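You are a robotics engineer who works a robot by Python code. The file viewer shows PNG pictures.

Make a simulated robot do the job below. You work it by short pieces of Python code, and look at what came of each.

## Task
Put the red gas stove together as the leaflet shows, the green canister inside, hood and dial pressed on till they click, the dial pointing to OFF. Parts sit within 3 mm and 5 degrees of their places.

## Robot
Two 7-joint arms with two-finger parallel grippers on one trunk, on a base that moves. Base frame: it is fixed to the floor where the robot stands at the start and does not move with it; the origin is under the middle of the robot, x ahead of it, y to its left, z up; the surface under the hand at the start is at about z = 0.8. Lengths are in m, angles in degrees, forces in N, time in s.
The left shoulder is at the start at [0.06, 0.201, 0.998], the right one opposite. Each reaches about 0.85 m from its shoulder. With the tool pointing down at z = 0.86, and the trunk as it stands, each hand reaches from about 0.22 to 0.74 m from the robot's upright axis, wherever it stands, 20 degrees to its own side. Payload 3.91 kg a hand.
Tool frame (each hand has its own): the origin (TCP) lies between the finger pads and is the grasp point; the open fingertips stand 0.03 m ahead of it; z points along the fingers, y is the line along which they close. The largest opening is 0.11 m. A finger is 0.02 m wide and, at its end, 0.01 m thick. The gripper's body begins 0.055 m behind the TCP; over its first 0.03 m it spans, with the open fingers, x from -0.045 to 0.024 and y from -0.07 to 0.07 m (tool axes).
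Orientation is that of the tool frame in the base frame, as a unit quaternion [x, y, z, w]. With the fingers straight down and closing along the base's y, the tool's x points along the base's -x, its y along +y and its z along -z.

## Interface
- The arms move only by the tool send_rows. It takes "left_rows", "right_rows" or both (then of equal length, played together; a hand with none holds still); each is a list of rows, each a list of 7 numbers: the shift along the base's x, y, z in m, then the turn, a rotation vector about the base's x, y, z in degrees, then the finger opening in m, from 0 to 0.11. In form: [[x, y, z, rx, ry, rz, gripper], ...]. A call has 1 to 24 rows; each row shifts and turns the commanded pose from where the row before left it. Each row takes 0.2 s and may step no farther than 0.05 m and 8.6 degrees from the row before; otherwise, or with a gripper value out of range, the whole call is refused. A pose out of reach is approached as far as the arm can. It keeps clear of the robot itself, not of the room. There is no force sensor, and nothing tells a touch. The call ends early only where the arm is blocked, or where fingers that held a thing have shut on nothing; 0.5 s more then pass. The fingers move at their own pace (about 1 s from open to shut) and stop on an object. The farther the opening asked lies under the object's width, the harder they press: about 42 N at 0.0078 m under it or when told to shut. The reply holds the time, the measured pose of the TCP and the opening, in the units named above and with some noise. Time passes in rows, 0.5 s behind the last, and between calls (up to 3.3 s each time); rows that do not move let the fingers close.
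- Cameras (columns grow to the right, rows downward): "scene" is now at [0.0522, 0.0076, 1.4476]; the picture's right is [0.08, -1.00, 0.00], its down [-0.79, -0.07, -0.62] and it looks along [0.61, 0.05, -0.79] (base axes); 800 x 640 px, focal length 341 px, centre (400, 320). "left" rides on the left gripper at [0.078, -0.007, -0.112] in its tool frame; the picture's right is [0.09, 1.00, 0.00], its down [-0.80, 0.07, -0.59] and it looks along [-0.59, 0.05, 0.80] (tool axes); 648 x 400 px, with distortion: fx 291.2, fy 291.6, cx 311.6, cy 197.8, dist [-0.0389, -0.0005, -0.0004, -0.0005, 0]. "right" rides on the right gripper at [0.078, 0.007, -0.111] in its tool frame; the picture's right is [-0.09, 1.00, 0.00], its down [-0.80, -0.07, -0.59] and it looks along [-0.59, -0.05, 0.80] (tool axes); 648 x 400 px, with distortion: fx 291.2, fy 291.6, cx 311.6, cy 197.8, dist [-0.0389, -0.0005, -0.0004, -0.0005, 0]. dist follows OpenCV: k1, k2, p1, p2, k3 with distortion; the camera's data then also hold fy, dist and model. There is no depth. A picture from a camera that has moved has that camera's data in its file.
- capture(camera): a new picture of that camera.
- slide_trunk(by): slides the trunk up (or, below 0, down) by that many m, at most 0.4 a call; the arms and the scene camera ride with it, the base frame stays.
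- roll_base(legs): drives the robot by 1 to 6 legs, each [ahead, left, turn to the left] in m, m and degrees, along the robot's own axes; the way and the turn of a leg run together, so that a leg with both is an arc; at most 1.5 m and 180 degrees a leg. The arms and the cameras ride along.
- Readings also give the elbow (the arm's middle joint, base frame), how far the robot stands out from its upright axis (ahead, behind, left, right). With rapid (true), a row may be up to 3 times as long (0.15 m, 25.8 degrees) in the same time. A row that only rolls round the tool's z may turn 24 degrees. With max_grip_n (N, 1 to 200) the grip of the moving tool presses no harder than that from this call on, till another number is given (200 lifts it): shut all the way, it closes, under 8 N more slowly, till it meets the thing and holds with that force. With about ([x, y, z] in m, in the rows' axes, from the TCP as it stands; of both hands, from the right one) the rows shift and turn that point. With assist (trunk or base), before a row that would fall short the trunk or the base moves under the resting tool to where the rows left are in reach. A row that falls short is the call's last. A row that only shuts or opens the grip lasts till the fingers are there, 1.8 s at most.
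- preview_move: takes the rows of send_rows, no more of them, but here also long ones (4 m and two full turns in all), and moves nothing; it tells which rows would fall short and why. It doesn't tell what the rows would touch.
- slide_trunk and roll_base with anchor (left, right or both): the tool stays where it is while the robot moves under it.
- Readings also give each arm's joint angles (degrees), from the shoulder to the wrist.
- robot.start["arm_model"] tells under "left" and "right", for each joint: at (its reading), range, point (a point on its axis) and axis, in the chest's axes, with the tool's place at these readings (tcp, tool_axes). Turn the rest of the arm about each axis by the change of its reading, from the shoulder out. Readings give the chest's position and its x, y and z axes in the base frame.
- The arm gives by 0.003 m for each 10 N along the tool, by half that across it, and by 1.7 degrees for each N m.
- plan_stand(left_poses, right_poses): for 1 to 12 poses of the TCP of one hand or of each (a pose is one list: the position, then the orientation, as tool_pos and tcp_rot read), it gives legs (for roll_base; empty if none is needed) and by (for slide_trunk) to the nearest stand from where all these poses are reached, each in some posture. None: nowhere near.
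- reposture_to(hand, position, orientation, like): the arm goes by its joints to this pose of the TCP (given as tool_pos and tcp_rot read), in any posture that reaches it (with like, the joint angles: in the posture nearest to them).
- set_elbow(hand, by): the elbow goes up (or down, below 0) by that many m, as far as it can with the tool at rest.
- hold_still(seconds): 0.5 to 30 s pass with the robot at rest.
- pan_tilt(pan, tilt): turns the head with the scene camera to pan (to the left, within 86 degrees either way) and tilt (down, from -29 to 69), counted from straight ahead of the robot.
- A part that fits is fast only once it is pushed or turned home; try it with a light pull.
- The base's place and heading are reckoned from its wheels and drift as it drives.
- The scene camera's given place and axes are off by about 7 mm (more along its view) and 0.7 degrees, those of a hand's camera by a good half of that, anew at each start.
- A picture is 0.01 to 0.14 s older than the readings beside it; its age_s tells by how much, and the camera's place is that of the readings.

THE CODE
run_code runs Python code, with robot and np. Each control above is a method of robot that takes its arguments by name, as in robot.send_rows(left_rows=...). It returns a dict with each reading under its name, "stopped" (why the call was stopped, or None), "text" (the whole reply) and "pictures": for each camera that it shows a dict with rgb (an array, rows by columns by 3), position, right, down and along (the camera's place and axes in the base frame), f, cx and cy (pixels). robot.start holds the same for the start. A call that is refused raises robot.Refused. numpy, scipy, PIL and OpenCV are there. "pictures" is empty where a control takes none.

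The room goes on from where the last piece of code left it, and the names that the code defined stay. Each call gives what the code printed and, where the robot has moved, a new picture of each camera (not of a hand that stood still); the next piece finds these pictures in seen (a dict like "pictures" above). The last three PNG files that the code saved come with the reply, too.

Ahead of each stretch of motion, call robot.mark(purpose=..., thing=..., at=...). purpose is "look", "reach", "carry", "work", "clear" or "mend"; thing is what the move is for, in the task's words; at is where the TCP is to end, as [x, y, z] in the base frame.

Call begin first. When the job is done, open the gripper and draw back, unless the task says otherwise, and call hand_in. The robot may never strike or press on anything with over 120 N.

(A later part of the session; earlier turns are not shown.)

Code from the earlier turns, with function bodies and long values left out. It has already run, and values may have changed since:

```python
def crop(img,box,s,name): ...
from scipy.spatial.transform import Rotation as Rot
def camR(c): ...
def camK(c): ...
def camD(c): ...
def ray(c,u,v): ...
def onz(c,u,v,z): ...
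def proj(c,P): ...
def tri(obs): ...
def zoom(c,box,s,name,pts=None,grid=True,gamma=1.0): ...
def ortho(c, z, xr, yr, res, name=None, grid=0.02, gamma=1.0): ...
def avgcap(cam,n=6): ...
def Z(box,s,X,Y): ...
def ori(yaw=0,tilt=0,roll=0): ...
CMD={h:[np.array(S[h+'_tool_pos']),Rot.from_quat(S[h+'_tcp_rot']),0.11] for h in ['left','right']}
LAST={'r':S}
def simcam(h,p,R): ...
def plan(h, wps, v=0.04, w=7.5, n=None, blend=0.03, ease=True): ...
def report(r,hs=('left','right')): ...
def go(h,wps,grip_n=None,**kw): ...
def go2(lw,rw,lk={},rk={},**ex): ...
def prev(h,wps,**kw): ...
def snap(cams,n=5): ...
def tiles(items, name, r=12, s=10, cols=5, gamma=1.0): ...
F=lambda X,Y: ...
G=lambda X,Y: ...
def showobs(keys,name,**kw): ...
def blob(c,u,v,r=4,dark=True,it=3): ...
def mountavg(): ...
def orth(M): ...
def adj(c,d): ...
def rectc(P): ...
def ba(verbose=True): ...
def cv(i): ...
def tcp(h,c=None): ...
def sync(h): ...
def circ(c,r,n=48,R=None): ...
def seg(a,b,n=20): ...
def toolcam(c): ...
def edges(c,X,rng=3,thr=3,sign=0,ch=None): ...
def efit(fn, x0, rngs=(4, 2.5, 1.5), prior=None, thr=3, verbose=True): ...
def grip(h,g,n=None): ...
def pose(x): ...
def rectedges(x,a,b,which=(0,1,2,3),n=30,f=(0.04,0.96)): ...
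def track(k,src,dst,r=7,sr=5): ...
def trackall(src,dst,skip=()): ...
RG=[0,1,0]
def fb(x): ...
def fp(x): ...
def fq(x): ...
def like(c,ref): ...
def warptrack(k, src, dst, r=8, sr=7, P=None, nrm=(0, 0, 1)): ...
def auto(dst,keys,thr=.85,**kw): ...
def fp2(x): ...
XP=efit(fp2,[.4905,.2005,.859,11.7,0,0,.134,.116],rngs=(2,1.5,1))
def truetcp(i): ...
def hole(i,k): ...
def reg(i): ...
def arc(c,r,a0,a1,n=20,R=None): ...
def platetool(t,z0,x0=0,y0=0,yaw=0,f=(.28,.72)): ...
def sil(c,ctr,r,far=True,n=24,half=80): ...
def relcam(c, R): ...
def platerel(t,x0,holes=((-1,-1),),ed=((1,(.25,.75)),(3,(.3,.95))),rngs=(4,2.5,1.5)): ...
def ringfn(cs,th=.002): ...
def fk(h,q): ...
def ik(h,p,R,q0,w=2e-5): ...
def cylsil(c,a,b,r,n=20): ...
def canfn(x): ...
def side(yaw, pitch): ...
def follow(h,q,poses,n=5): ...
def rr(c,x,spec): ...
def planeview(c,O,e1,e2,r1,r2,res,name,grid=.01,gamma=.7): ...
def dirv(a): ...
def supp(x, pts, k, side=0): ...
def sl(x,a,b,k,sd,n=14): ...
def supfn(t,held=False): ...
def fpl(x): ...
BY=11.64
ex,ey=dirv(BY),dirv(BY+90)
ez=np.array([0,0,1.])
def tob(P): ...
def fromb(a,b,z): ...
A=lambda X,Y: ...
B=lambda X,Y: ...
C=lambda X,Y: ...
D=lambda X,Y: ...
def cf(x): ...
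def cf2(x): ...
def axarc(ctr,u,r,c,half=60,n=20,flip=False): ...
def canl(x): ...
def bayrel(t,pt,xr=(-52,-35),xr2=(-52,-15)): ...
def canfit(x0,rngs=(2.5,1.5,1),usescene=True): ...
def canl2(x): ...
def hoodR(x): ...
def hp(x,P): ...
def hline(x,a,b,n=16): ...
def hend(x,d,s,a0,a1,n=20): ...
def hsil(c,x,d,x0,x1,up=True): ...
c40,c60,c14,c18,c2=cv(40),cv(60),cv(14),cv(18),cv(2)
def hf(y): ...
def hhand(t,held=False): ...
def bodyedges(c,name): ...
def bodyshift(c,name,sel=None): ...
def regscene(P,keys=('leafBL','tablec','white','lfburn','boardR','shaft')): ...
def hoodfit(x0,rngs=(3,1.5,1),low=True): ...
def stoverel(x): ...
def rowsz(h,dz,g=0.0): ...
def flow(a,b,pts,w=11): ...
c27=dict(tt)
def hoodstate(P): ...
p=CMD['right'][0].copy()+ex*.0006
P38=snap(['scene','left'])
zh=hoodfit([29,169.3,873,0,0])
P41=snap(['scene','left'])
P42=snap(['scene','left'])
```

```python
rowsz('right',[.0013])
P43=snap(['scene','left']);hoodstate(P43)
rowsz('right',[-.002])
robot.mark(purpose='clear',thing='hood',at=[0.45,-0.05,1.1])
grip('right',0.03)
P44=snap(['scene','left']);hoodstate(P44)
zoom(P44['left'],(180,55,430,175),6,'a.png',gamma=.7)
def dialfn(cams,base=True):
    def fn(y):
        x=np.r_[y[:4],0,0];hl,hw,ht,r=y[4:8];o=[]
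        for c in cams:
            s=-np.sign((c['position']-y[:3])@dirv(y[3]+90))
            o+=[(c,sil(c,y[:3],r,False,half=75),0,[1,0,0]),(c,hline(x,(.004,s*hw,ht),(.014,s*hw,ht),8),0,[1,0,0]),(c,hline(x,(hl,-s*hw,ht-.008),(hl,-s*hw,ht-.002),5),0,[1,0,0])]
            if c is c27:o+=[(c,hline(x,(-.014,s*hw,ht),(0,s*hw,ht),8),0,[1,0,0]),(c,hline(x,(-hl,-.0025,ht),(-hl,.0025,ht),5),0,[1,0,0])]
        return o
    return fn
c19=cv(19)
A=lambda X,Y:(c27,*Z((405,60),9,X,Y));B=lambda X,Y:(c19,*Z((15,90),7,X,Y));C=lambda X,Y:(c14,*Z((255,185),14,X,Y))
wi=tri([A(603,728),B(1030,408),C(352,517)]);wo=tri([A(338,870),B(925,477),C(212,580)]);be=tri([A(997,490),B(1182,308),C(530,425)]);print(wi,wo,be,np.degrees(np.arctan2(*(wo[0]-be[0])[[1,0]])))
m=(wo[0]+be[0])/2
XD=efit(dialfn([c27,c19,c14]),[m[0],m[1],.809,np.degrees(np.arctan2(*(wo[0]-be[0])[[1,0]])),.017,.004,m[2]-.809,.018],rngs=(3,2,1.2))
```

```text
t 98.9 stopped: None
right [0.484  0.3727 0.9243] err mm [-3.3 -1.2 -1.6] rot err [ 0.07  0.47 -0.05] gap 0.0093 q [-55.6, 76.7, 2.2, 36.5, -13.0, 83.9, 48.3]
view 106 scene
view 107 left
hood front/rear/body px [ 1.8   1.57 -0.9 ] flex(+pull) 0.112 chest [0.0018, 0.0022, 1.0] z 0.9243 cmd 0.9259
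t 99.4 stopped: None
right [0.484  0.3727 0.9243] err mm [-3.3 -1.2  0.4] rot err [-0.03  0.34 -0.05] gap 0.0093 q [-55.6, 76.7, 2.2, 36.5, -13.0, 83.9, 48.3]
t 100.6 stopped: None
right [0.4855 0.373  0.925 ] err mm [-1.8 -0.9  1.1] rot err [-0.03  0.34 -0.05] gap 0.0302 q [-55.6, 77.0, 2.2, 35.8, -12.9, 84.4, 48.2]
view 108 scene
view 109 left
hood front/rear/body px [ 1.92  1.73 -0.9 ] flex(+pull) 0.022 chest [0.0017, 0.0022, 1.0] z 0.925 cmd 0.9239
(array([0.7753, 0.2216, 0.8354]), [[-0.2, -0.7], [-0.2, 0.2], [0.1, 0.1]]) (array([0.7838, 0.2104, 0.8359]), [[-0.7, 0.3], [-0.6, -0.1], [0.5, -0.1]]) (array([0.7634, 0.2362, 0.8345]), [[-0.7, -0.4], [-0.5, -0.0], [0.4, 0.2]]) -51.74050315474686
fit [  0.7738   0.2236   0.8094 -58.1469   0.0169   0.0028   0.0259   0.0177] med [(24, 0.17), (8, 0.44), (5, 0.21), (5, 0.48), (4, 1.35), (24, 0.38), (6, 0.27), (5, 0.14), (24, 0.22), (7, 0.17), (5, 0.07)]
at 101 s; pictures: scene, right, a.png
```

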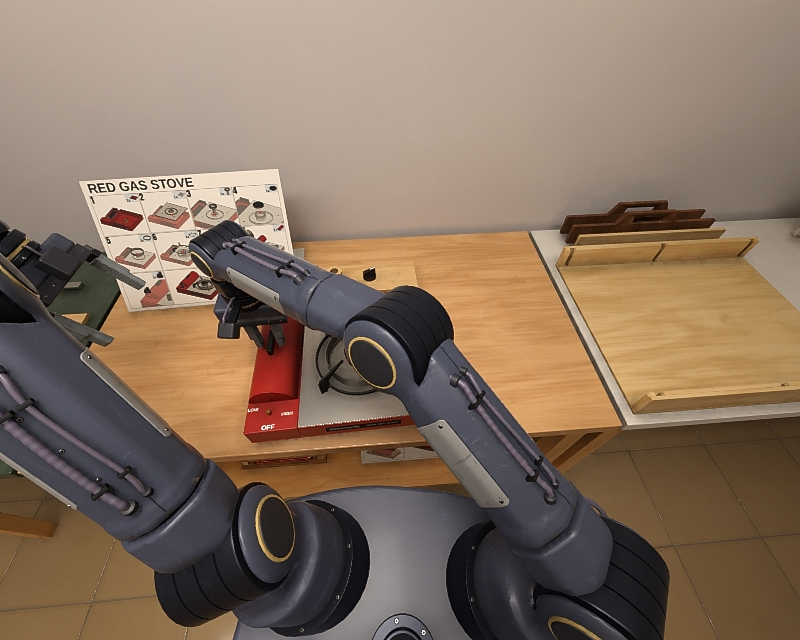

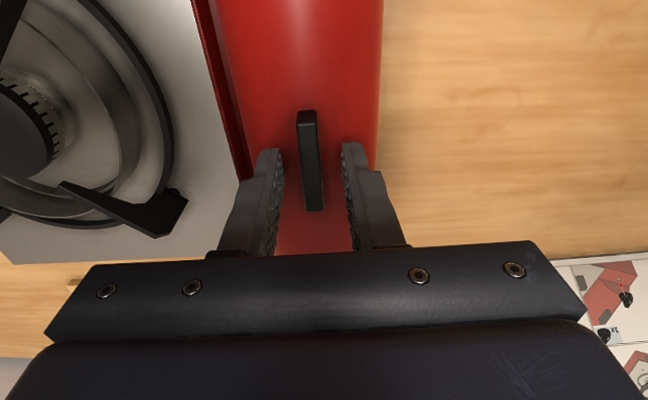

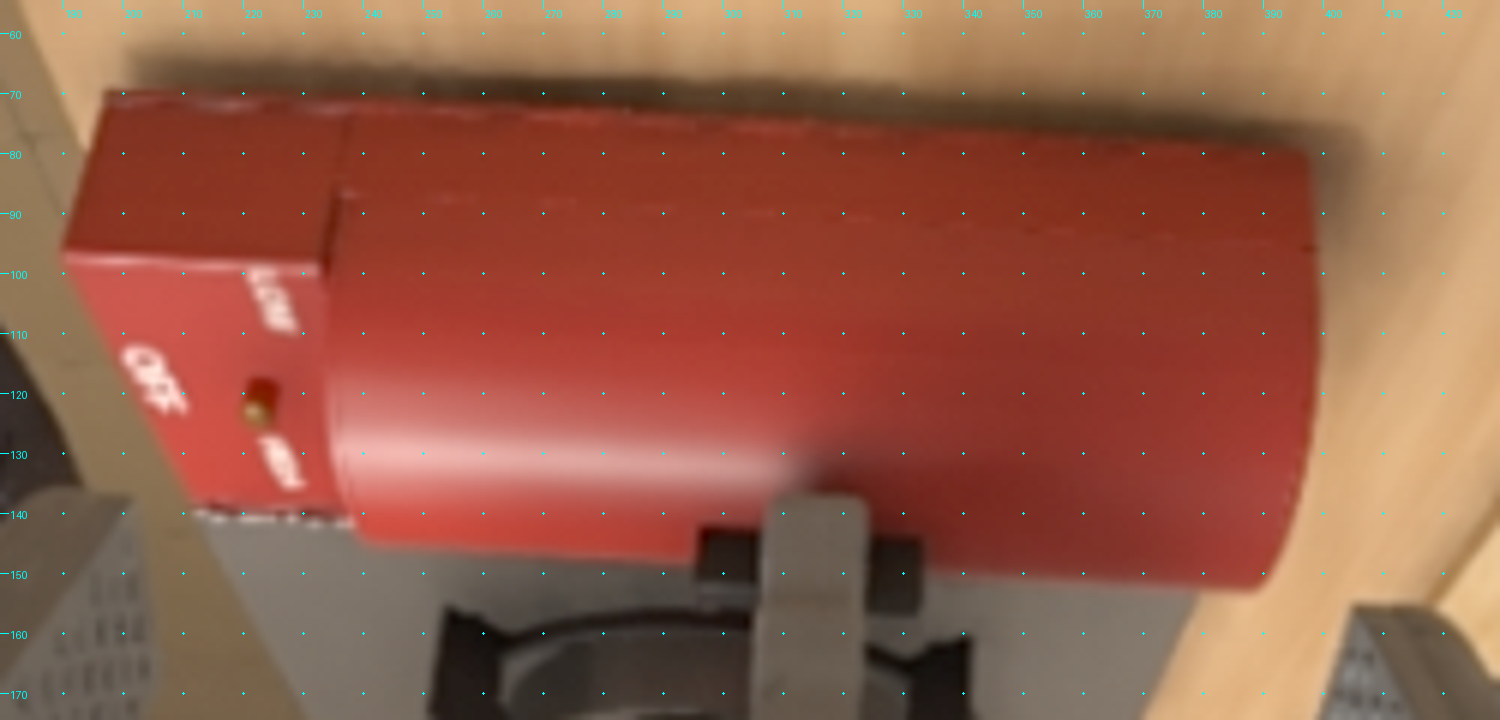

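```python
pd_=np.array([.7737,.2235,.8525])+[.0005,-.001,.002];Rd=ori(-52)
SH=fromb(-101.2,169.3,856)
lw=[((.62,.39,1.01),ori(-66,14),.06),(pd_+[-.015,.01,.075],Rd,.035),(pd_+[0,0,.028],None,.032)]
rw=[(CMD['right'][0]+[0,0,.075],None),((.42,.05,1.01),ori(90,35),.11)]
pl=SH+[0,0,.0435]
lw2=[(pd_,None),(pd_+[-.01,0,.04],None),((.66,.25,.99),ori(-80)),(pl+[0,0,.09],ori(BY-180)),(pl-[0,0,.012],None)]
prev('left',lw+lw2);prev('right',rw)
print(proj(simcam('right',rw[-1][0],rw[-1][1]),[SH,SH+[0,0,.05]]))
for h,w in(('left',lw+lw2),('right',rw)):
    q=np.array(LAST['r'][h+'_joint angles']);pos,R=CMD[h][0].copy(),CMD[h][1]
    rows,_=plan(h,w)
    for i,r_ in enumerate(rows):
        pos=pos+r_[:3];R=Rot.from_rotvec(np.radians(r_[3:6]))*R;q,e=ik(h,pos,R,q)
        if i%3==0 or i==len(rows)-1:print(h,i,pos.round(3),q.round(),round(e,4),'elb',fk(h,q)[2][3].round(2))
```

```text
35 rows: left hand would fall short: row 8, 9, 10, 11, 12, 13, 17, 18, 19, 20, 21, 22, 23, 24 (row 8: the arm would meet the other arm; short by 0.059 m and 6.0 degrees; the last pose is in reach with the trunk moved by 0.1 m; with assist the robot looks for a place from which the rows are in reach)
15 rows: every row is in reach
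[[358.7379 160.1345]
 [362.0788 189.6513]]
left 0 [0.455 0.564 1.047] [  20.   20.  -36.   68.   22.  101. -133.] 0.0 elb [0.25 0.42 1.28]
left 3 [0.536 0.479 1.029] [   2.   21.  -34.   75.   16.   84. -110.] 0.0 elb [0.26 0.39 1.29]
left 6 [0.616 0.394 1.01 ] [-12.  30. -35.  72.  12.  75. -88.] 0.0 elb [0.31 0.35 1.28]
left 9 [0.69  0.311 0.969] [-18.  47. -36.  58.  12.  75. -69.] 0.0 elb [0.38 0.29 1.24]
left 12 [0.76  0.233 0.921] [-16.  70. -36.  26.  13.  88. -51.] 0.0 elb [0.45 0.24 1.13]
left 15 [0.759 0.224 0.898] [-17.  71. -36.  30.  13.  85. -52.] 0.0 elb [0.45 0.23 1.13]
left 18 [0.677 0.245 0.974] [-26.  49. -35.  59.   6.  78. -75.] 0.0 elb [0.37 0.25 1.24]
left 21 [0.6   0.269 0.99 ] [-31.  34. -33.  80.  -3.  72. -95.] 0.0 elb [0.3  0.28 1.29]
left 24 [0.523 0.294 0.99 ] [ -32.   20.  -31.   97.  -11.   67. -113.] 0.0 elb [0.24 0.33 1.32]
left 27 [0.447 0.318 0.99 ] [ -33.    5.  -29.  112.  -19.   66. -130.] 0.0 elb [0.17 0.38 1.32]
left 30 [0.372 0.342 0.989] [ -34.  -11.  -28.  123.  -27.   71. -148.] 0.0 elb [0.09 0.43 1.3 ]
left 33 [0.358 0.346 0.901] [ -30.   -2.  -36.  135.  -29.   49. -155.] 0.0 elb [0.13 0.4  1.31]
left 34 [0.358 0.346 0.888] [ -29.    1.  -37.  136.  -29.   44. -156.] 0.0 elb [0.14 0.39 1.32]
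right 0 [0.487 0.374 0.945] [-56.  77.   2.  32. -13.  88.  48.] 0.0 elb [0.33 0.11 1.16]
right 3 [0.478 0.329 1.   ] [-54.  61.   4.  52. -15.  79.  39.] 0.0 elb [0.32 0.04 1.23]
right 6 [0.461 0.246 1.003] [-45.  41.  10.  84. -18.  59.  20.] 0.0 elb [ 0.3  -0.06  1.29]
right 9 [0.444 0.163 1.006] [-29.  25.  18. 104. -13.  46.  -9.] 0.0 elb [ 0.27 -0.16  1.31]
right 12 [0.426 0.08  1.009] [ -5.  13.  27. 116.   5.  44. -55.] 0.0 elb [ 0.22 -0.23  1.31]
right 14 [0.42 0.05 1.01] [  2.   9.  27. 118.  13.  48. -74.] 0.0 elb [ 0.2  -0.24  1.31]
at 101 s; pictures: scene
```

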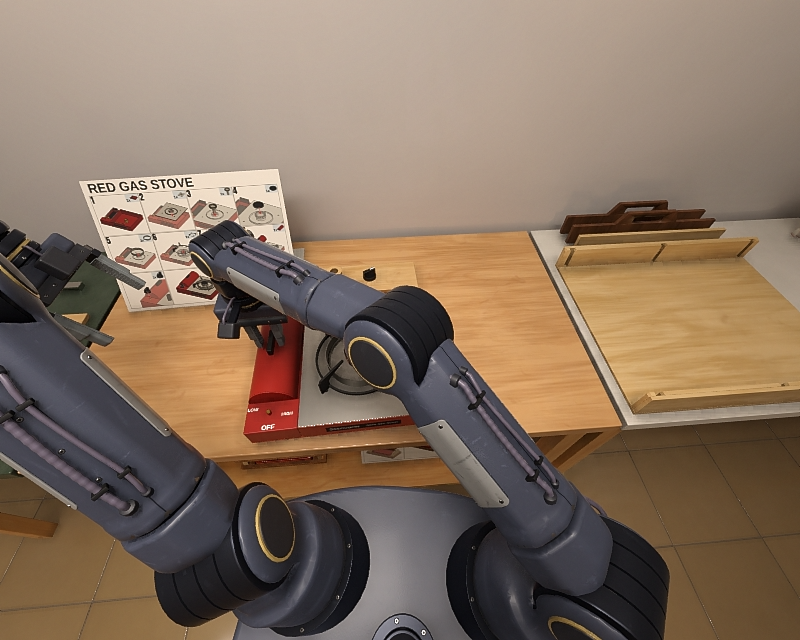

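```python
a,ea=plan('left',lw);b,eb=plan('right',rw)
a=[[0,0,0,0,0,0,.11]]*8+a;b=b+[[0,0,0,0,0,0,.11]]*(len(a)-len(b));print(len(a))
tx=robot.preview_move(left_rows=a,right_rows=b)['text'];print(tx)
if 'every row' in tx:
    robot.mark(purpose='reach',thing='dial',at=pd_.round(4).tolist())
    r=robot.send_rows(left_rows=a,right_rows=b);CMD['left']=ea;CMD['right']=eb;report(r)
    P45=snap(['scene','left','right'])
    prev('left',lw2)
    pt,Rt,_=tcp('left');t=relcam(P45['left'],Rt)
    x=np.r_[np.array([.7737,.2235,.8092])-pt,-52,0,0]
    zoom(t,(250,70,360,190),8,'a.png',gamma=.5,pts=proj(t,np.r_[circ(x[:3],.0177),hp(x,[[a*.017,b*.004,.026] for a in(1,-1) for b in(1,-1)])]))
    zoom(P45['right'],(190,90,420,220),6,'b.png')
```

```text
23
every row is in reach
t 106.5 stopped: None
left [0.7725 0.221  0.882 ] err mm [-1.7 -1.5 -0.5] rot err [-0.21  0.1   0.05] gap 0.0341 q [-13.7, 75.1, -34.6, 22.7, 13.5, 86.6, -49.7]
right [0.4185 0.0473 1.011 ] err mm [-1.5 -2.7  1. ] rot err [ 0.23 -0.11 -0.2 ] gap 0.1074 q [6.1, 8.7, 31.7, 118.7, 12.2, 47.8, -72.6]
view 110 scene
view 111 left
view 112 right
22 rows: every row is in reach
at 107 s; pictures: scene, right, left, a.png, b.png
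```

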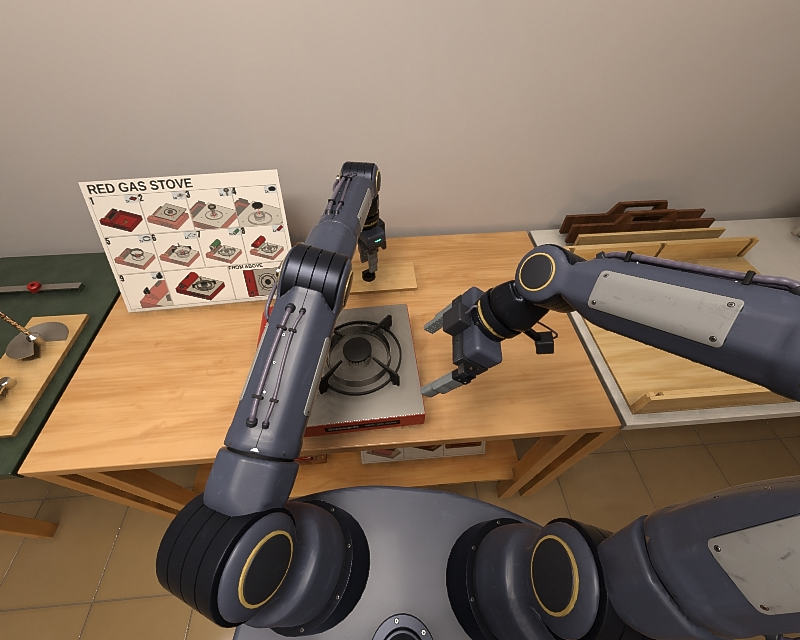

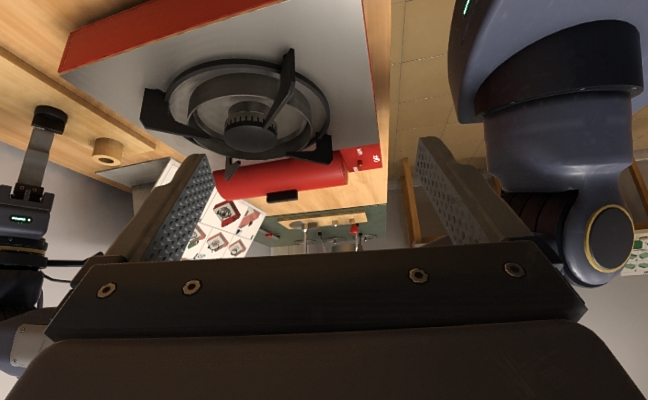

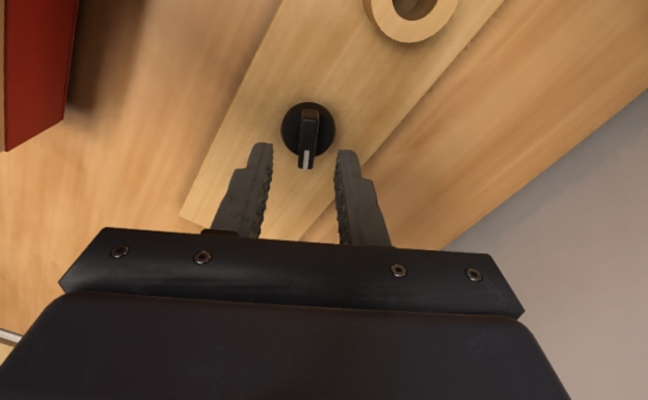

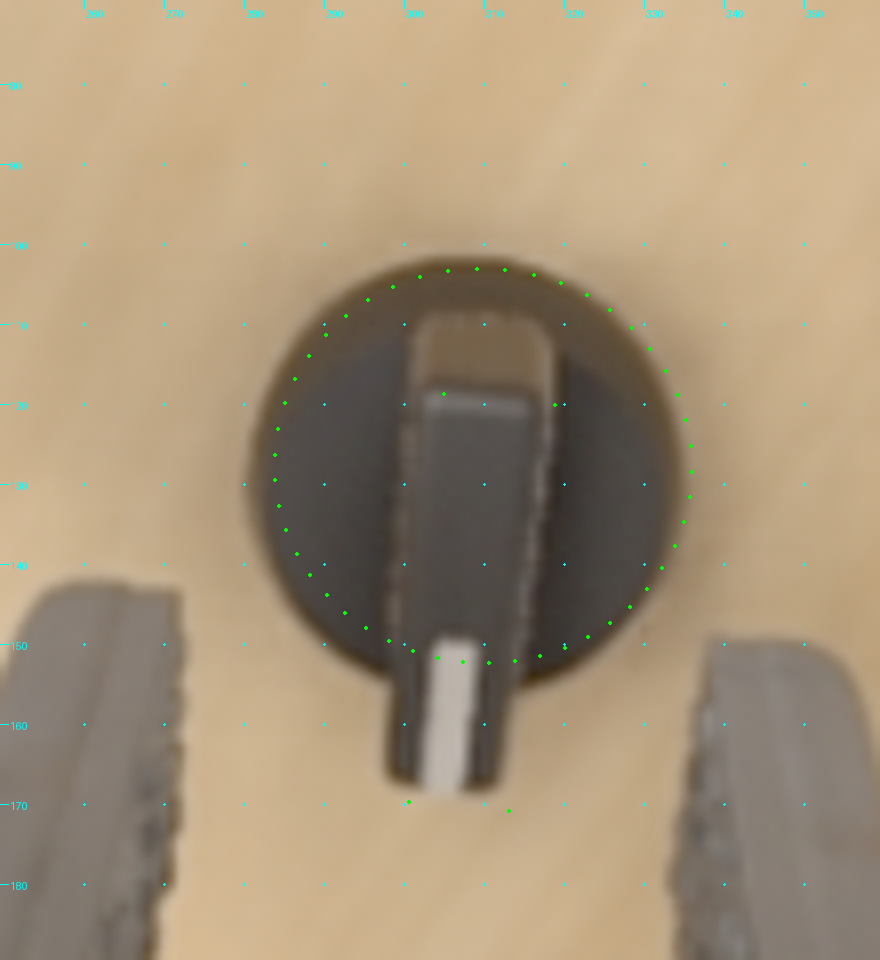

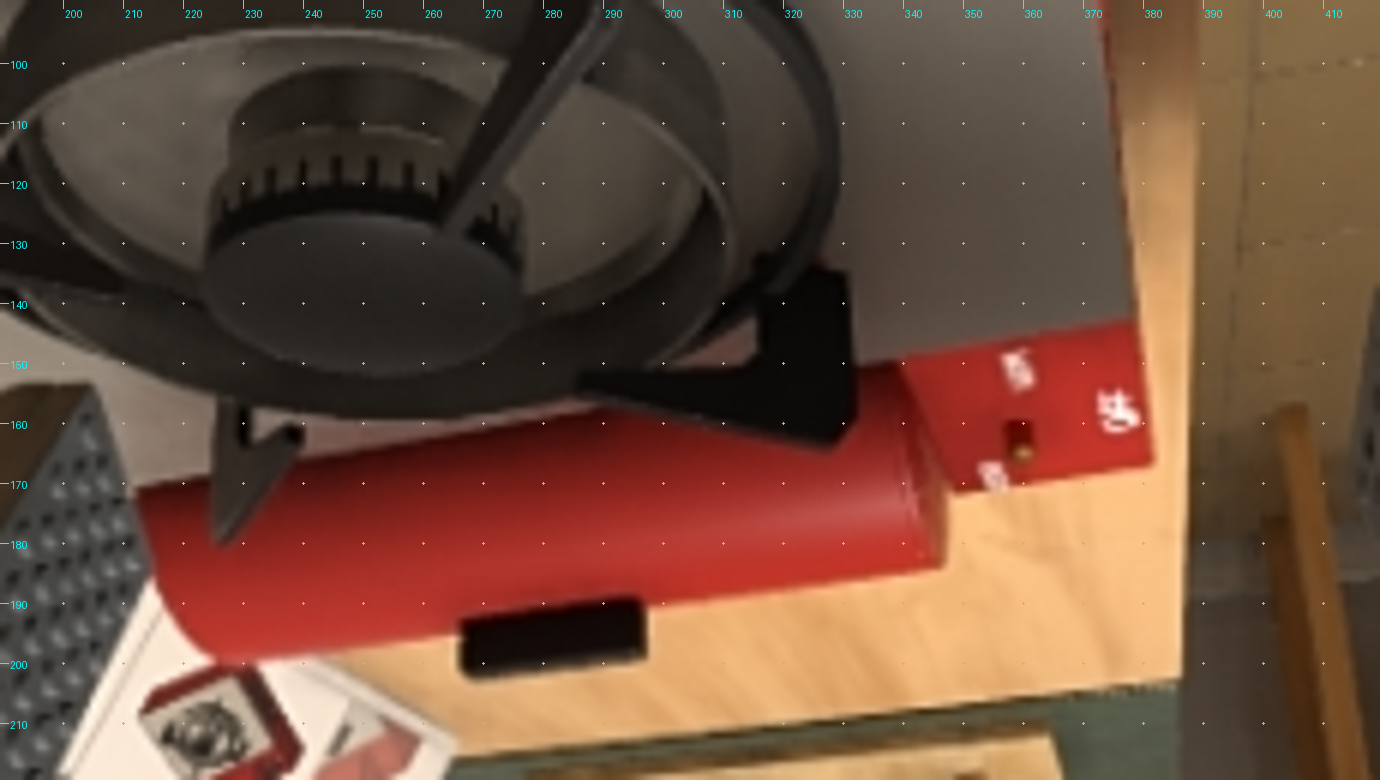

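```python
def dhand(t,held=False):
    def fn(y):
        x=np.r_[y[:4],0,0];ht=.026
        o=[(t,sil(t,y[:3],y[4],False,half=60 if held else 78),0,[1,0,0]),(t,hline(x,(.004,.0015,ht),(.015,.0015,ht),8)),(t,hline(x,(.004,-.0015,ht),(.015,-.0015,ht),8))]
        if not held:o+=[(t,arc(y[:3]+[0,0,y[5]],y[4],y[3]+s*25,y[3]+s*80,12),0,[1,0,0]) for s in(1,-1)]
        return o
    return fn
x0=x[:3]-dirv(38)*.0014-dirv(-52)*.0005
yd=efit(dhand(t),[*x0,-52,.0182,.010],rngs=(2.2,1.5,1),prior=[1,1,1e-5,9,1,1])
print('fin ends',[(onz(t,u,v,yd[2]+.026)-yd[:3])@np.array([dirv(-52),dirv(38)]).T for u,v in((304.7,168.6),(309,118.3))])
tgt=CMD['left'][0]+yd[:3]+[0,0,.0435];print(tgt,pd_)
planeview(c27,[.7737,.2235,0]+dirv(-142)*.004,dirv(-52),ez,(-.03,.03),(.79,.85),.0001,'a.png',grid=.005,gamma=.5)
```

```text
fit [ -0.0003   0.0019  -0.0732 -52.1226   0.0177   0.0079] med [(24, 0.07), (8, 0.15), (8, 0.11), (12, 0.34), (12, 0.21)]
fin ends [array([ 0.0167, -0.    ]), array([-0.0166, -0.0003])]
[0.7739 0.2244 0.8528] [0.7742 0.2225 0.8545]
at 107 s; pictures: a.png
```

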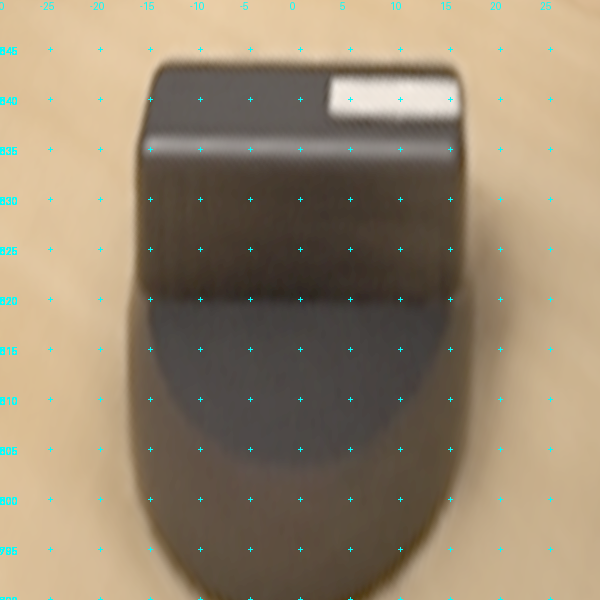

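```python
tgt=tgt-[0,0,.0003]
go('left',[(tgt,None,.022)],v=.016)
r=grip('left',0.0,200)
P46=snap(['left']);pt,Rt,_=tcp('left');t=relcam(P46['left'],Rt)
yd=efit(dhand(t,True),[0,0,.8092-pt[2],-52,.0177,.008],rngs=(3,1.5,1),prior=[1,1,.001,9,1e-5,1e-5]);print(pt)
if .004<r['left_finger_gap']<.012:
    pl=SH+[0,0,-yd[2]]+[.001,-.0005,0]
    robot.mark(purpose='carry',thing='dial',at=pl.round(4).tolist())
    go('left',[(tgt+[-.01,0,.045],None),((.66,.25,.99),ori(-80)),(pl+[0,0,.09],ori(BY-180))])
    P47=snap(['scene','left','right'])
    zoom(P47['left'],(190,20,430,220),5.5,'a.png',gamma=.7)
```

```text
t 107.9 stopped: None
left [0.7731 0.2224 0.8521] err mm [-0.8 -2.  -0.4] rot err [0.   0.   0.15] gap 0.0217 q [-13.3, 76.6, -34.2, 25.2, 13.3, 82.6, -50.1]
t 108.5 stopped: None
left [0.7732 0.2225 0.8524] err mm [-0.7 -1.9 -0.1] rot err [-0.15 -0.05  0.05] gap 0.0086 q [-13.2, 76.6, -34.2, 25.1, 13.3, 82.6, -50.2]
view 113 left
fit [ -0.0009   0.0009  -0.0424 -51.1928   0.0177   0.008 ] med [(24, 0.08), (8, 0.1), (8, 0.11)]
[0.7743 0.2226 0.8517]
t 112.9 stopped: None
left [0.356  0.3465 0.9882] err mm [-3.   0.5 -0.2] rot err [ 0.    0.   -0.05] gap 0.0086 q [-36.6, -14.7, -29.9, 125.6, -28.5, 72.4, -150.8]
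view 114 scene
view 115 left
view 116 right
at 113 s; pictures: scene, left, a.png
```

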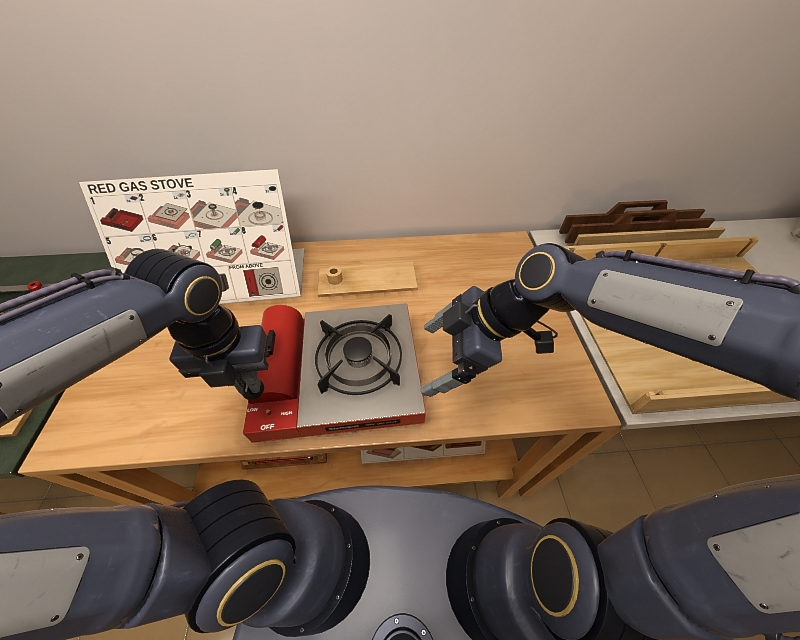

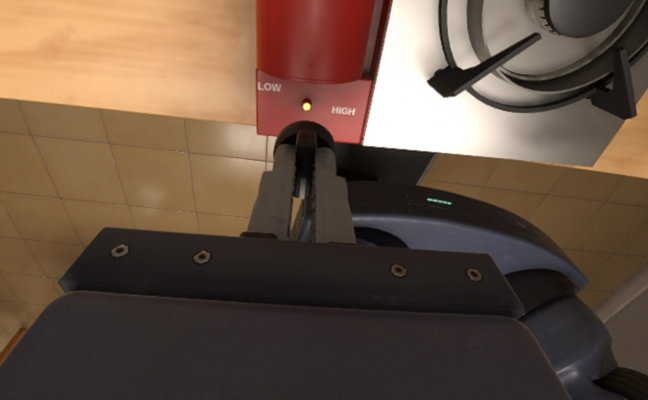

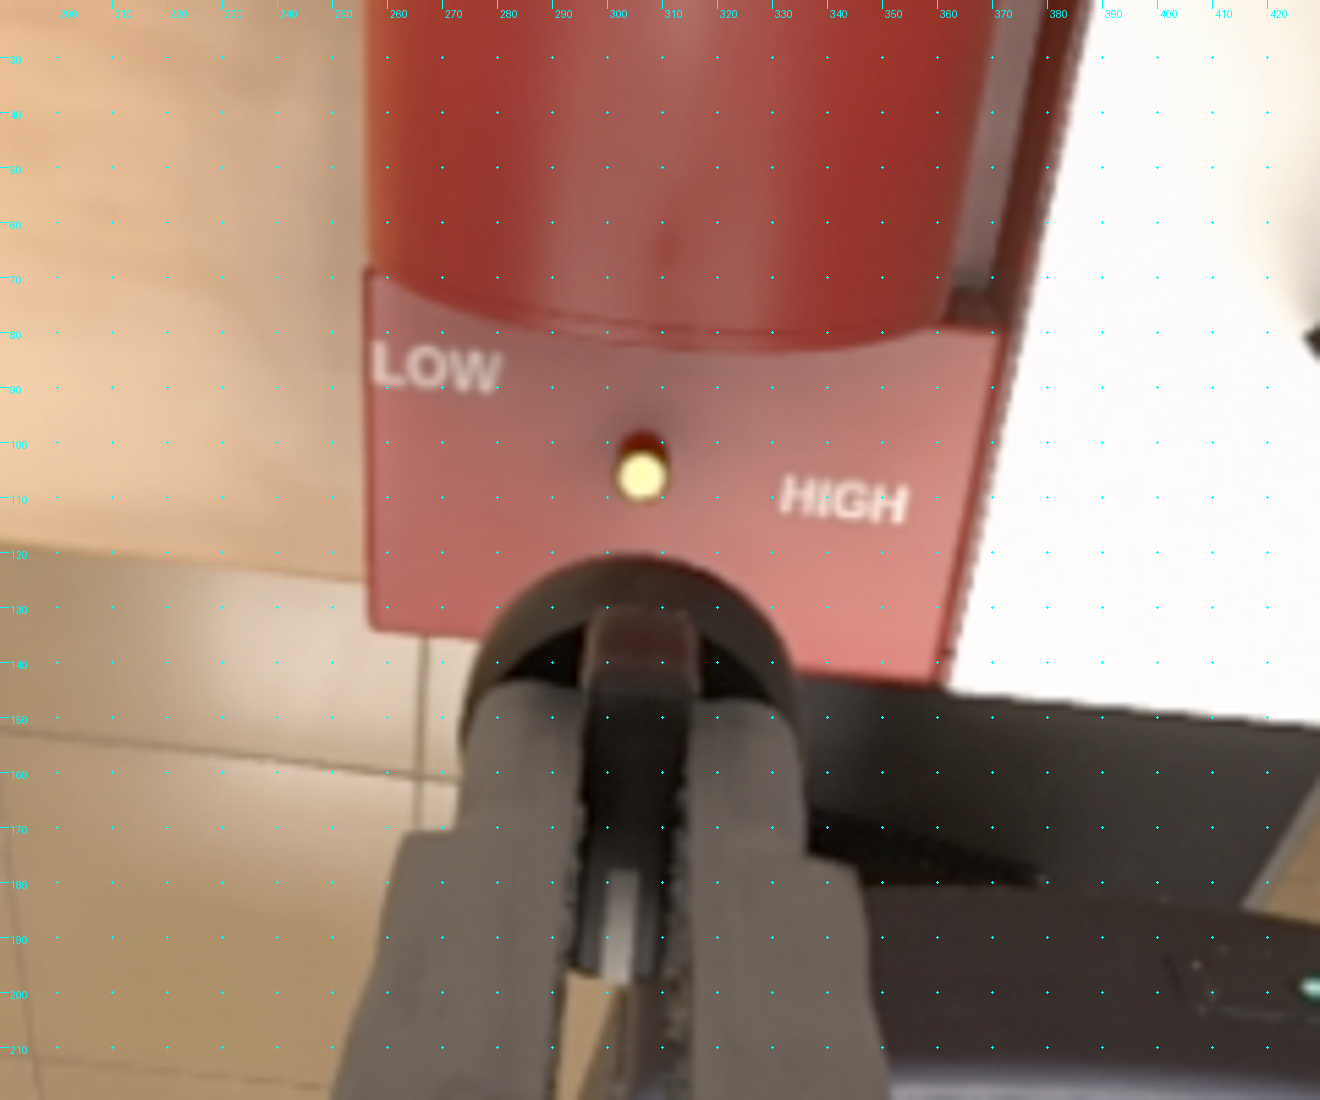

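```python
pt,Rt,_=tcp('left');t=relcam(P47['left'],Rt)
yd2=efit(dhand(t,True),[*(ori(BY-180)*ori(-52).inv()).apply(yd[:3]),BY-180,.0177,.008],rngs=(2,1.5,1),prior=[1,1,1e-4,9,1e-5,1e-5])
def blockrel(t,pt,low=False):
    def fn(x):
        o=fromb(*x[:3]);R=Rot.from_euler('z',x[3],degrees=True);Lb=lambda a,b,n=16:R.apply(seg(fromb(*a),fromb(*b),n)-o)
        return [(t,Lb((-131,212.4,855.7),(-84,212.4,855.7)),0,RG),(t,Lb((-134.6,209,855.7),(-134.6,197,855.7),8),0,[1,-1,0]),(t,Lb((-134.6,138,855.7),(-134.6,121,855.7),8),0,[1,-1,0]),(t,Lb((-130,115.3,860),(-45,115.3,860),24),0,RG)]
    return efit(fn,[*tob(pt),0],rngs=(3,2,1))
yb=blockrel(t,pt);print(tob(pt))
uv=blob(P47['left'],306.2,106,6,dark=False);sh=onz(t,*uv,.8655-(yb[2]/1000+pt[2])/2);print(uv,'shaft rel',sh,'in body',tob(sh+fromb(*yb[:3])))
cs=regscene(P47,('leafBL','tablec','lfburn','boardR','boardL','shaft'));print('OFF ends',tob(onz(cs,260.3,427.7,.856)),tob(onz(cs,274,426.5,.856)))
d=sh-yd2[:3];print('move',d)
if np.linalg.norm(d[:2])<.005:
    go('left',[(CMD['left'][0]+[d[0],d[1],d[2]+.006],None)],v=.028)
    P48=snap(['scene','left','right'])
    zoom(P48['right'],(320,130,400,210),11,'a.png',gamma=.7);zoom(P48['scene'],(235,375,305,445),12,'b.png',gamma=.7)
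```

```text
fit [   0.0011    0.0002   -0.0424 -168.6182    0.0177    0.008 ] med [(24, 0.05), (8, 0.1), (8, 0.11)]
fit [-99.2378 168.8456 990.0994  -0.3122] med [(16, 0.06), (8, 0.2), (8, 0.2), (24, 0.11)]
[-102.9  169.2  988.3]
(np.float64(306.2865187713311), np.float64(106.30639931740615)) shaft rel [-0.0013 -0.     -0.1237] in body [-100.6  169.1  866.4]
tablec 0.98 [0.25 0.25]; lfburn 0.97 [0.   0.25]; boardR 0.91 [0.  0.5]; boardL 0.99 [0. 0.]; <- 114
reg 114 [-0.  -0.1 -0.1] [-0.03  0.    0.03] {'boardL': 0.8, 'boardR': 0.3, 'lfburn': 0.2, 'tablec': 0.2}
OFF ends [-128.4  181.3  856. ] [-129.   157.1  856. ]
move [-0.0025 -0.0002 -0.0813]
t 114.2 stopped: None
left [0.354  0.3445 0.914 ] err mm [-2.6 -1.3  0.8] rot err [-0.01  0.11  0.07] gap 0.0086 q [-33.3, -5.4, -37.3, 134.3, -29.7, 52.6, -153.5]
view 117 scene
view 118 left
view 119 right
at 114 s; pictures: scene, left, a.png, b.png
```

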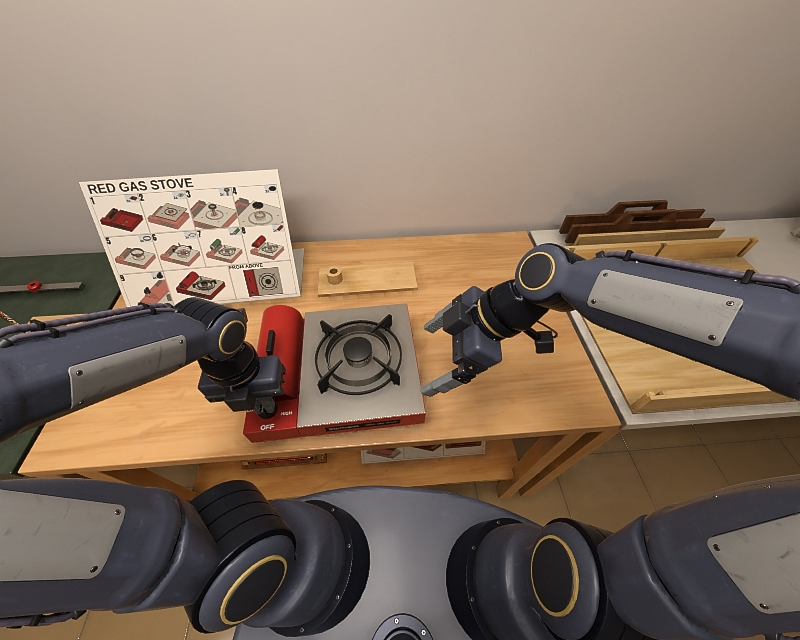

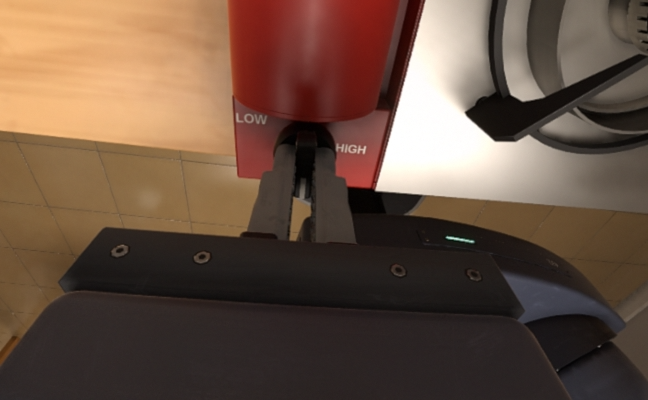

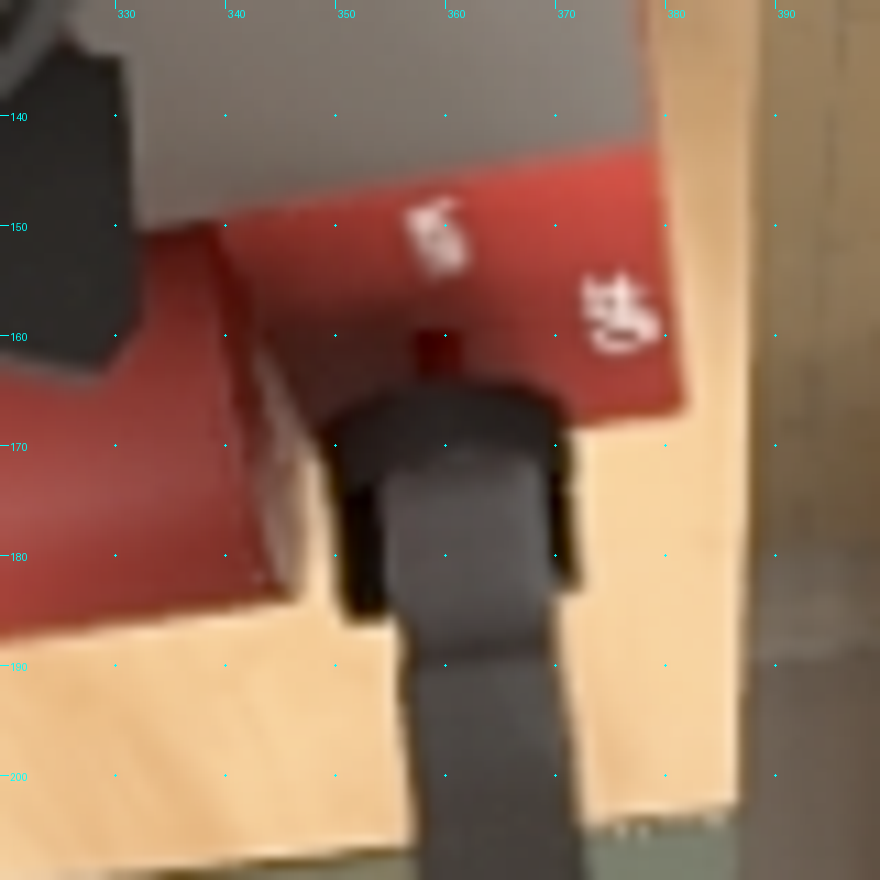

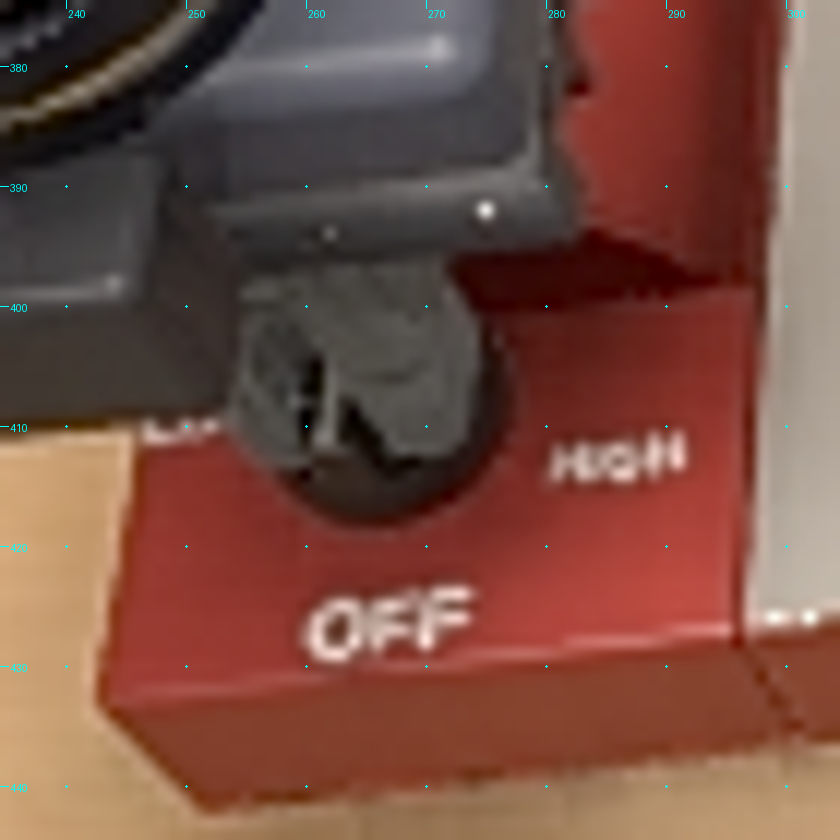

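```python
pt,Rt,_=tcp('left');t=relcam(P48['left'],Rt);yb2=blockrel(t,pt);print('dial by hand cam',tob(fromb(*yb2[:3])+yd2[:3]),'shaft by hand cam (-100.6,169.1)','by reading',tob(pt+yd2[:3]))
# side camera: register on the plate and block edges
def sidereg(c0_):
    def fn(d):
        c=adj(cv(c0_),d);Lb=lambda a,b,n=16:seg(fromb(*a),fromb(*b),n);e=rectedges(np.r_[XP[:4],0,0],.1336,.116)
        return [(c,e[1][:14],0,RG),(c,e[0][15:],0,[1,0,-1]),(c,e[3][:5],0,RG),(c,Lb((-134.6,208,856),(-134.6,125,856)),0,RG),(c,Lb((-132,212.4,856),(-120,212.4,856),6),0,RG),(c,sil(c,[.4898,.2003,.8601],.0253,False,half=70))]
    d=efit(fn,np.zeros(6)+1e-6,rngs=(3,2,1),prior=[.001]*3+[.002]*3);return adj(cv(c0_),d)
cr0=sidereg(P47['right']);cr=sidereg(P48['right'])
ys=efit(lambda x:[(cr0,e,0,[1,0,0]) for e in cylsil(cr0,fromb(x[0],169.3,857),fromb(x[0],169.3,862),x[1]/1000,5)],[-101,4],rngs=(1.5,1))
def dialside(cr,z0):
    def fn(x):
        b=fromb(x[0],169.3,x[1]);xx=np.r_[b,BY,0,0]
        return [(cr,sil(cr,b,x[2]/1000,False,half=85),0,[1,0,0])]+[(cr,hline(xx,(s*x[3]/1000,s*.002,.014),(s*x[3]/1000,s*.002,.023),8),0,[1,0,0]) for s in(1,-1)]
    return efit(fn,[-102,z0,17.7,17],rngs=(2,1.5,1))
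dialside(cr,871.5)
cs=regscene(P48,('tablec','lfburn','boardR','boardL'));cs0=cv(P47['scene'])
print('shaft in scene',tob(onz(cs0,*blob({'rgb':np.dstack([P47['scene']['rgb'][...,1]]*3)},267.6,411,3,dark=False),.8655)))
efit(lambda x:[(cs,arc(fromb(x[0],x[1],871.5),.0177,150,300,24),0,[1,0,0])],[-102,169],rngs=(2,1.5,1))
```

```text
fit [-127.5408  166.9978  915.1221   -0.0842] med [(16, 0.3), (0, None), (6, 0.05), (23, 0.09)]
dial by hand cam [-126.4  167.   872.7] shaft by hand cam (-100.6,169.1) by reading [-103.8  167.7  871.4]
fit [ 0.0005  0.     -0.0001 -0.0012  0.0054 -0.0037] med [(10, 0.19), (15, 0.08), (5, 0.21), (16, 0.11), (6, 0.06), (21, 0.23)]
fit [-0.0008 -0.0016  0.002   0.0015  0.001   0.0007] med [(11, 0.16), (15, 0.03), (4, 0.12), (16, 0.07), (6, 0.23), (20, 0.17)]
fit [-100.6731    3.9542] med [(5, 0.0), (5, 0.13)]
fit [-100.5053  870.7069   17.4906   16.9539] med [(24, 0.05), (8, 0.09), (8, 0.09)]
tablec 0.99 [0.   0.25]; lfburn 0.98 [0.   0.25]; boardR 1.0 [0.   0.25]; boardL 0.99 [0.   0.25]; <- 117
reg 117 [-0.  -0.1 -0.1] [-0.03 -0.    0.01] {'boardL': 0.8, 'boardR': 0.3, 'lfburn': 0.3, 'tablec': 0.1}
shaft in scene [-101.3  169.3  865.5]
fit [-101.1449  167.0336] med [(24, 0.09)]
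at 114 s; pictures: none, as the robot has not moved
```

```python
print(flow(P47['right'],P48['right'],[(376,158),(381,166),(345,184),(297,199)],9))
for base in(cr0,cr,cv(P48['right'])):
    a=dict(base);a['rgb']=P47['right']['rgb'];b=dict(base);b['rgb']=P48['right']['rgb']
    for c in(a,b):efit(lambda x:[(c,e,0,[1,0,0]) for e in cylsil(c,fromb(x[0],169.3,856.5),fromb(x[0],169.3,860),x[1]/1000,5)],[-101,4],rngs=(1.5,1))
    dialside(b,871.5)
def blockrel(t,pt):
    def fn(x):
        o=fromb(*x[:3]);R=Rot.from_euler('z',x[3],degrees=True);Lb=lambda a,b,n=16:R.apply(seg(fromb(*a),fromb(*b),n)-o)
        return [(t,Lb((-131,212.4,855.7),(-84,212.4,855.7)),0,RG),(t,Lb((-134.6,210,855.7),(-134.6,201,855.7),8),0,RG),(t,Lb((-135.4,110,860),(-135.4,20,860),20),0,RG),(t,Lb((-130,115.3,860),(-45,115.3,860),24),0,RG)]
    return efit(fn,[*tob(pt),0],rngs=(5,2,1))
y1=blockrel(relcam(P47['left'],tcp('left',P47['left'])[1]),tcp('left',P47['left'])[0]);t1=relcam(P47['left'],tcp('left',P47['left'])[1])
print('shaft',tob(onz(t1,*uv,.8655-y1[2]/1000)+fromb(*y1[:3])))
y2=blockrel(t,pt);print('dial',tob(fromb(*y2[:3])+yd2[:3]))
```

```text
[[0.33000001311302185, -0.019999999552965164], [0.11999999731779099, 0.0], [196.7100067138672, 137.7100067138672], [0.1899999976158142, -0.05000000074505806]]
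fit [-100.5958    3.8774] med [(5, 0.0), (5, 0.02)]
fit [-101.3999    3.6612] med [(4, 0.0), (5, 0.02)]
fit [-100.4711  871.3229   17.4764   17.0296] med [(24, 0.03), (8, 0.05), (8, 0.1)]
fit [-100.5515    3.8622] med [(5, 0.0), (5, 0.08)]
fit [-101.279     3.6604] med [(4, 0.02), (5, 0.0)]
fit [-100.5053  870.7069   17.4906   16.9539] med [(24, 0.05), (8, 0.09), (8, 0.09)]
fit [-102.035     3.8771] med [(5, 0.02), (5, 0.02)]
fit [-102.8879    3.6951] med [(3, 0.0), (5, 0.02)]
fit [-102.009   871.8251   17.566    17.0095] med [(24, 0.02), (8, 0.1), (8, 0.1)]
fit [-100.2216  168.8908  989.419     0.3679] med [(16, 0.11), (8, 0.2), (20, 0.12), (24, 0.1)]
shaft [-101.6  169.1  865.5]
fit [-101.9261  167.0022  914.4018    0.5146] med [(16, 0.19), (8, 0.4), (20, 0.19), (24, 0.29)]
dial [-100.8  167.   872. ]
at 114 s; pictures: none, as the robot has not moved
```

```python
p=CMD['left'][0]-ex*.0008+ey*.002
go('left',[(p+[0,0,-.003],ori(BY-180+.4)),(p+[0,0,-.0135],None)],v=.004,blend=.001)
def dialstate(P,z0):
    b=dict(cr);b['rgb']=P['right']['rgb'];zz=dialside(b,z0)
    pt,Rt,_=tcp('left',P['left']);t=relcam(P['left'],Rt);y=blockrel(t,pt)
    f=np.array(flow(P48['scene'],P['scene'],[(620,425),(417,288),(100,187),(640,410),(22,472),(277,170)],15))
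    print('dial by hand',tob(fromb(*y[:3])+yd2[:3]),'slip',flow(P48['left'],P['left'],[(302,197)],9),'cmd z',CMD['left'][0][2].round(4))
    print('side flow OFF',np.round(flow(P48['right'],P['right'],[(376,158),(297,199)],9),2).tolist(),'flex u',f[:,0].mean().round(3),'v',f[:,1].mean().round(3),P['scene']['read']['chest axes'][2])
P49=snap(['scene','left','right']);dialstate(P49,858.3)
zoom(P49['right'],(320,130,400,210),11,'a.png',gamma=.7);zoom(P49['scene'],(235,375,305,445),12,'b.png',gamma=.7)
```

```text
t 116.2 stopped: None
left [0.3534 0.3459 0.8989] err mm [-2.  -1.7 -0.8] rot err [0.32 0.26 0.25] gap 0.0086 q [-32.1, -2.9, -38.6, 135.6, -30.1, 48.5, -153.9]
view 120 scene
view 121 left
view 122 right
fit [-101.0101  857.5432   16.6407   16.7571] med [(23, 0.1), (8, 0.11), (8, 0.09)]
fit [-102.9286  169.4103  900.8745    0.0366] med [(16, 0.05), (0, None), (20, 0.1), (24, 0.02)]
dial by hand [-101.8  169.4  858.4] slip [[-0.3100000023841858, 1.2300000190734863]] cmd z 0.8997
side flow OFF [[-0.01, -0.02], [0.03, 0.06]] flex u 0.583 v -1.035 [0.001, 0.0001, 1.0]
at 116 s; pictures: scene, left, a.png, b.png
```

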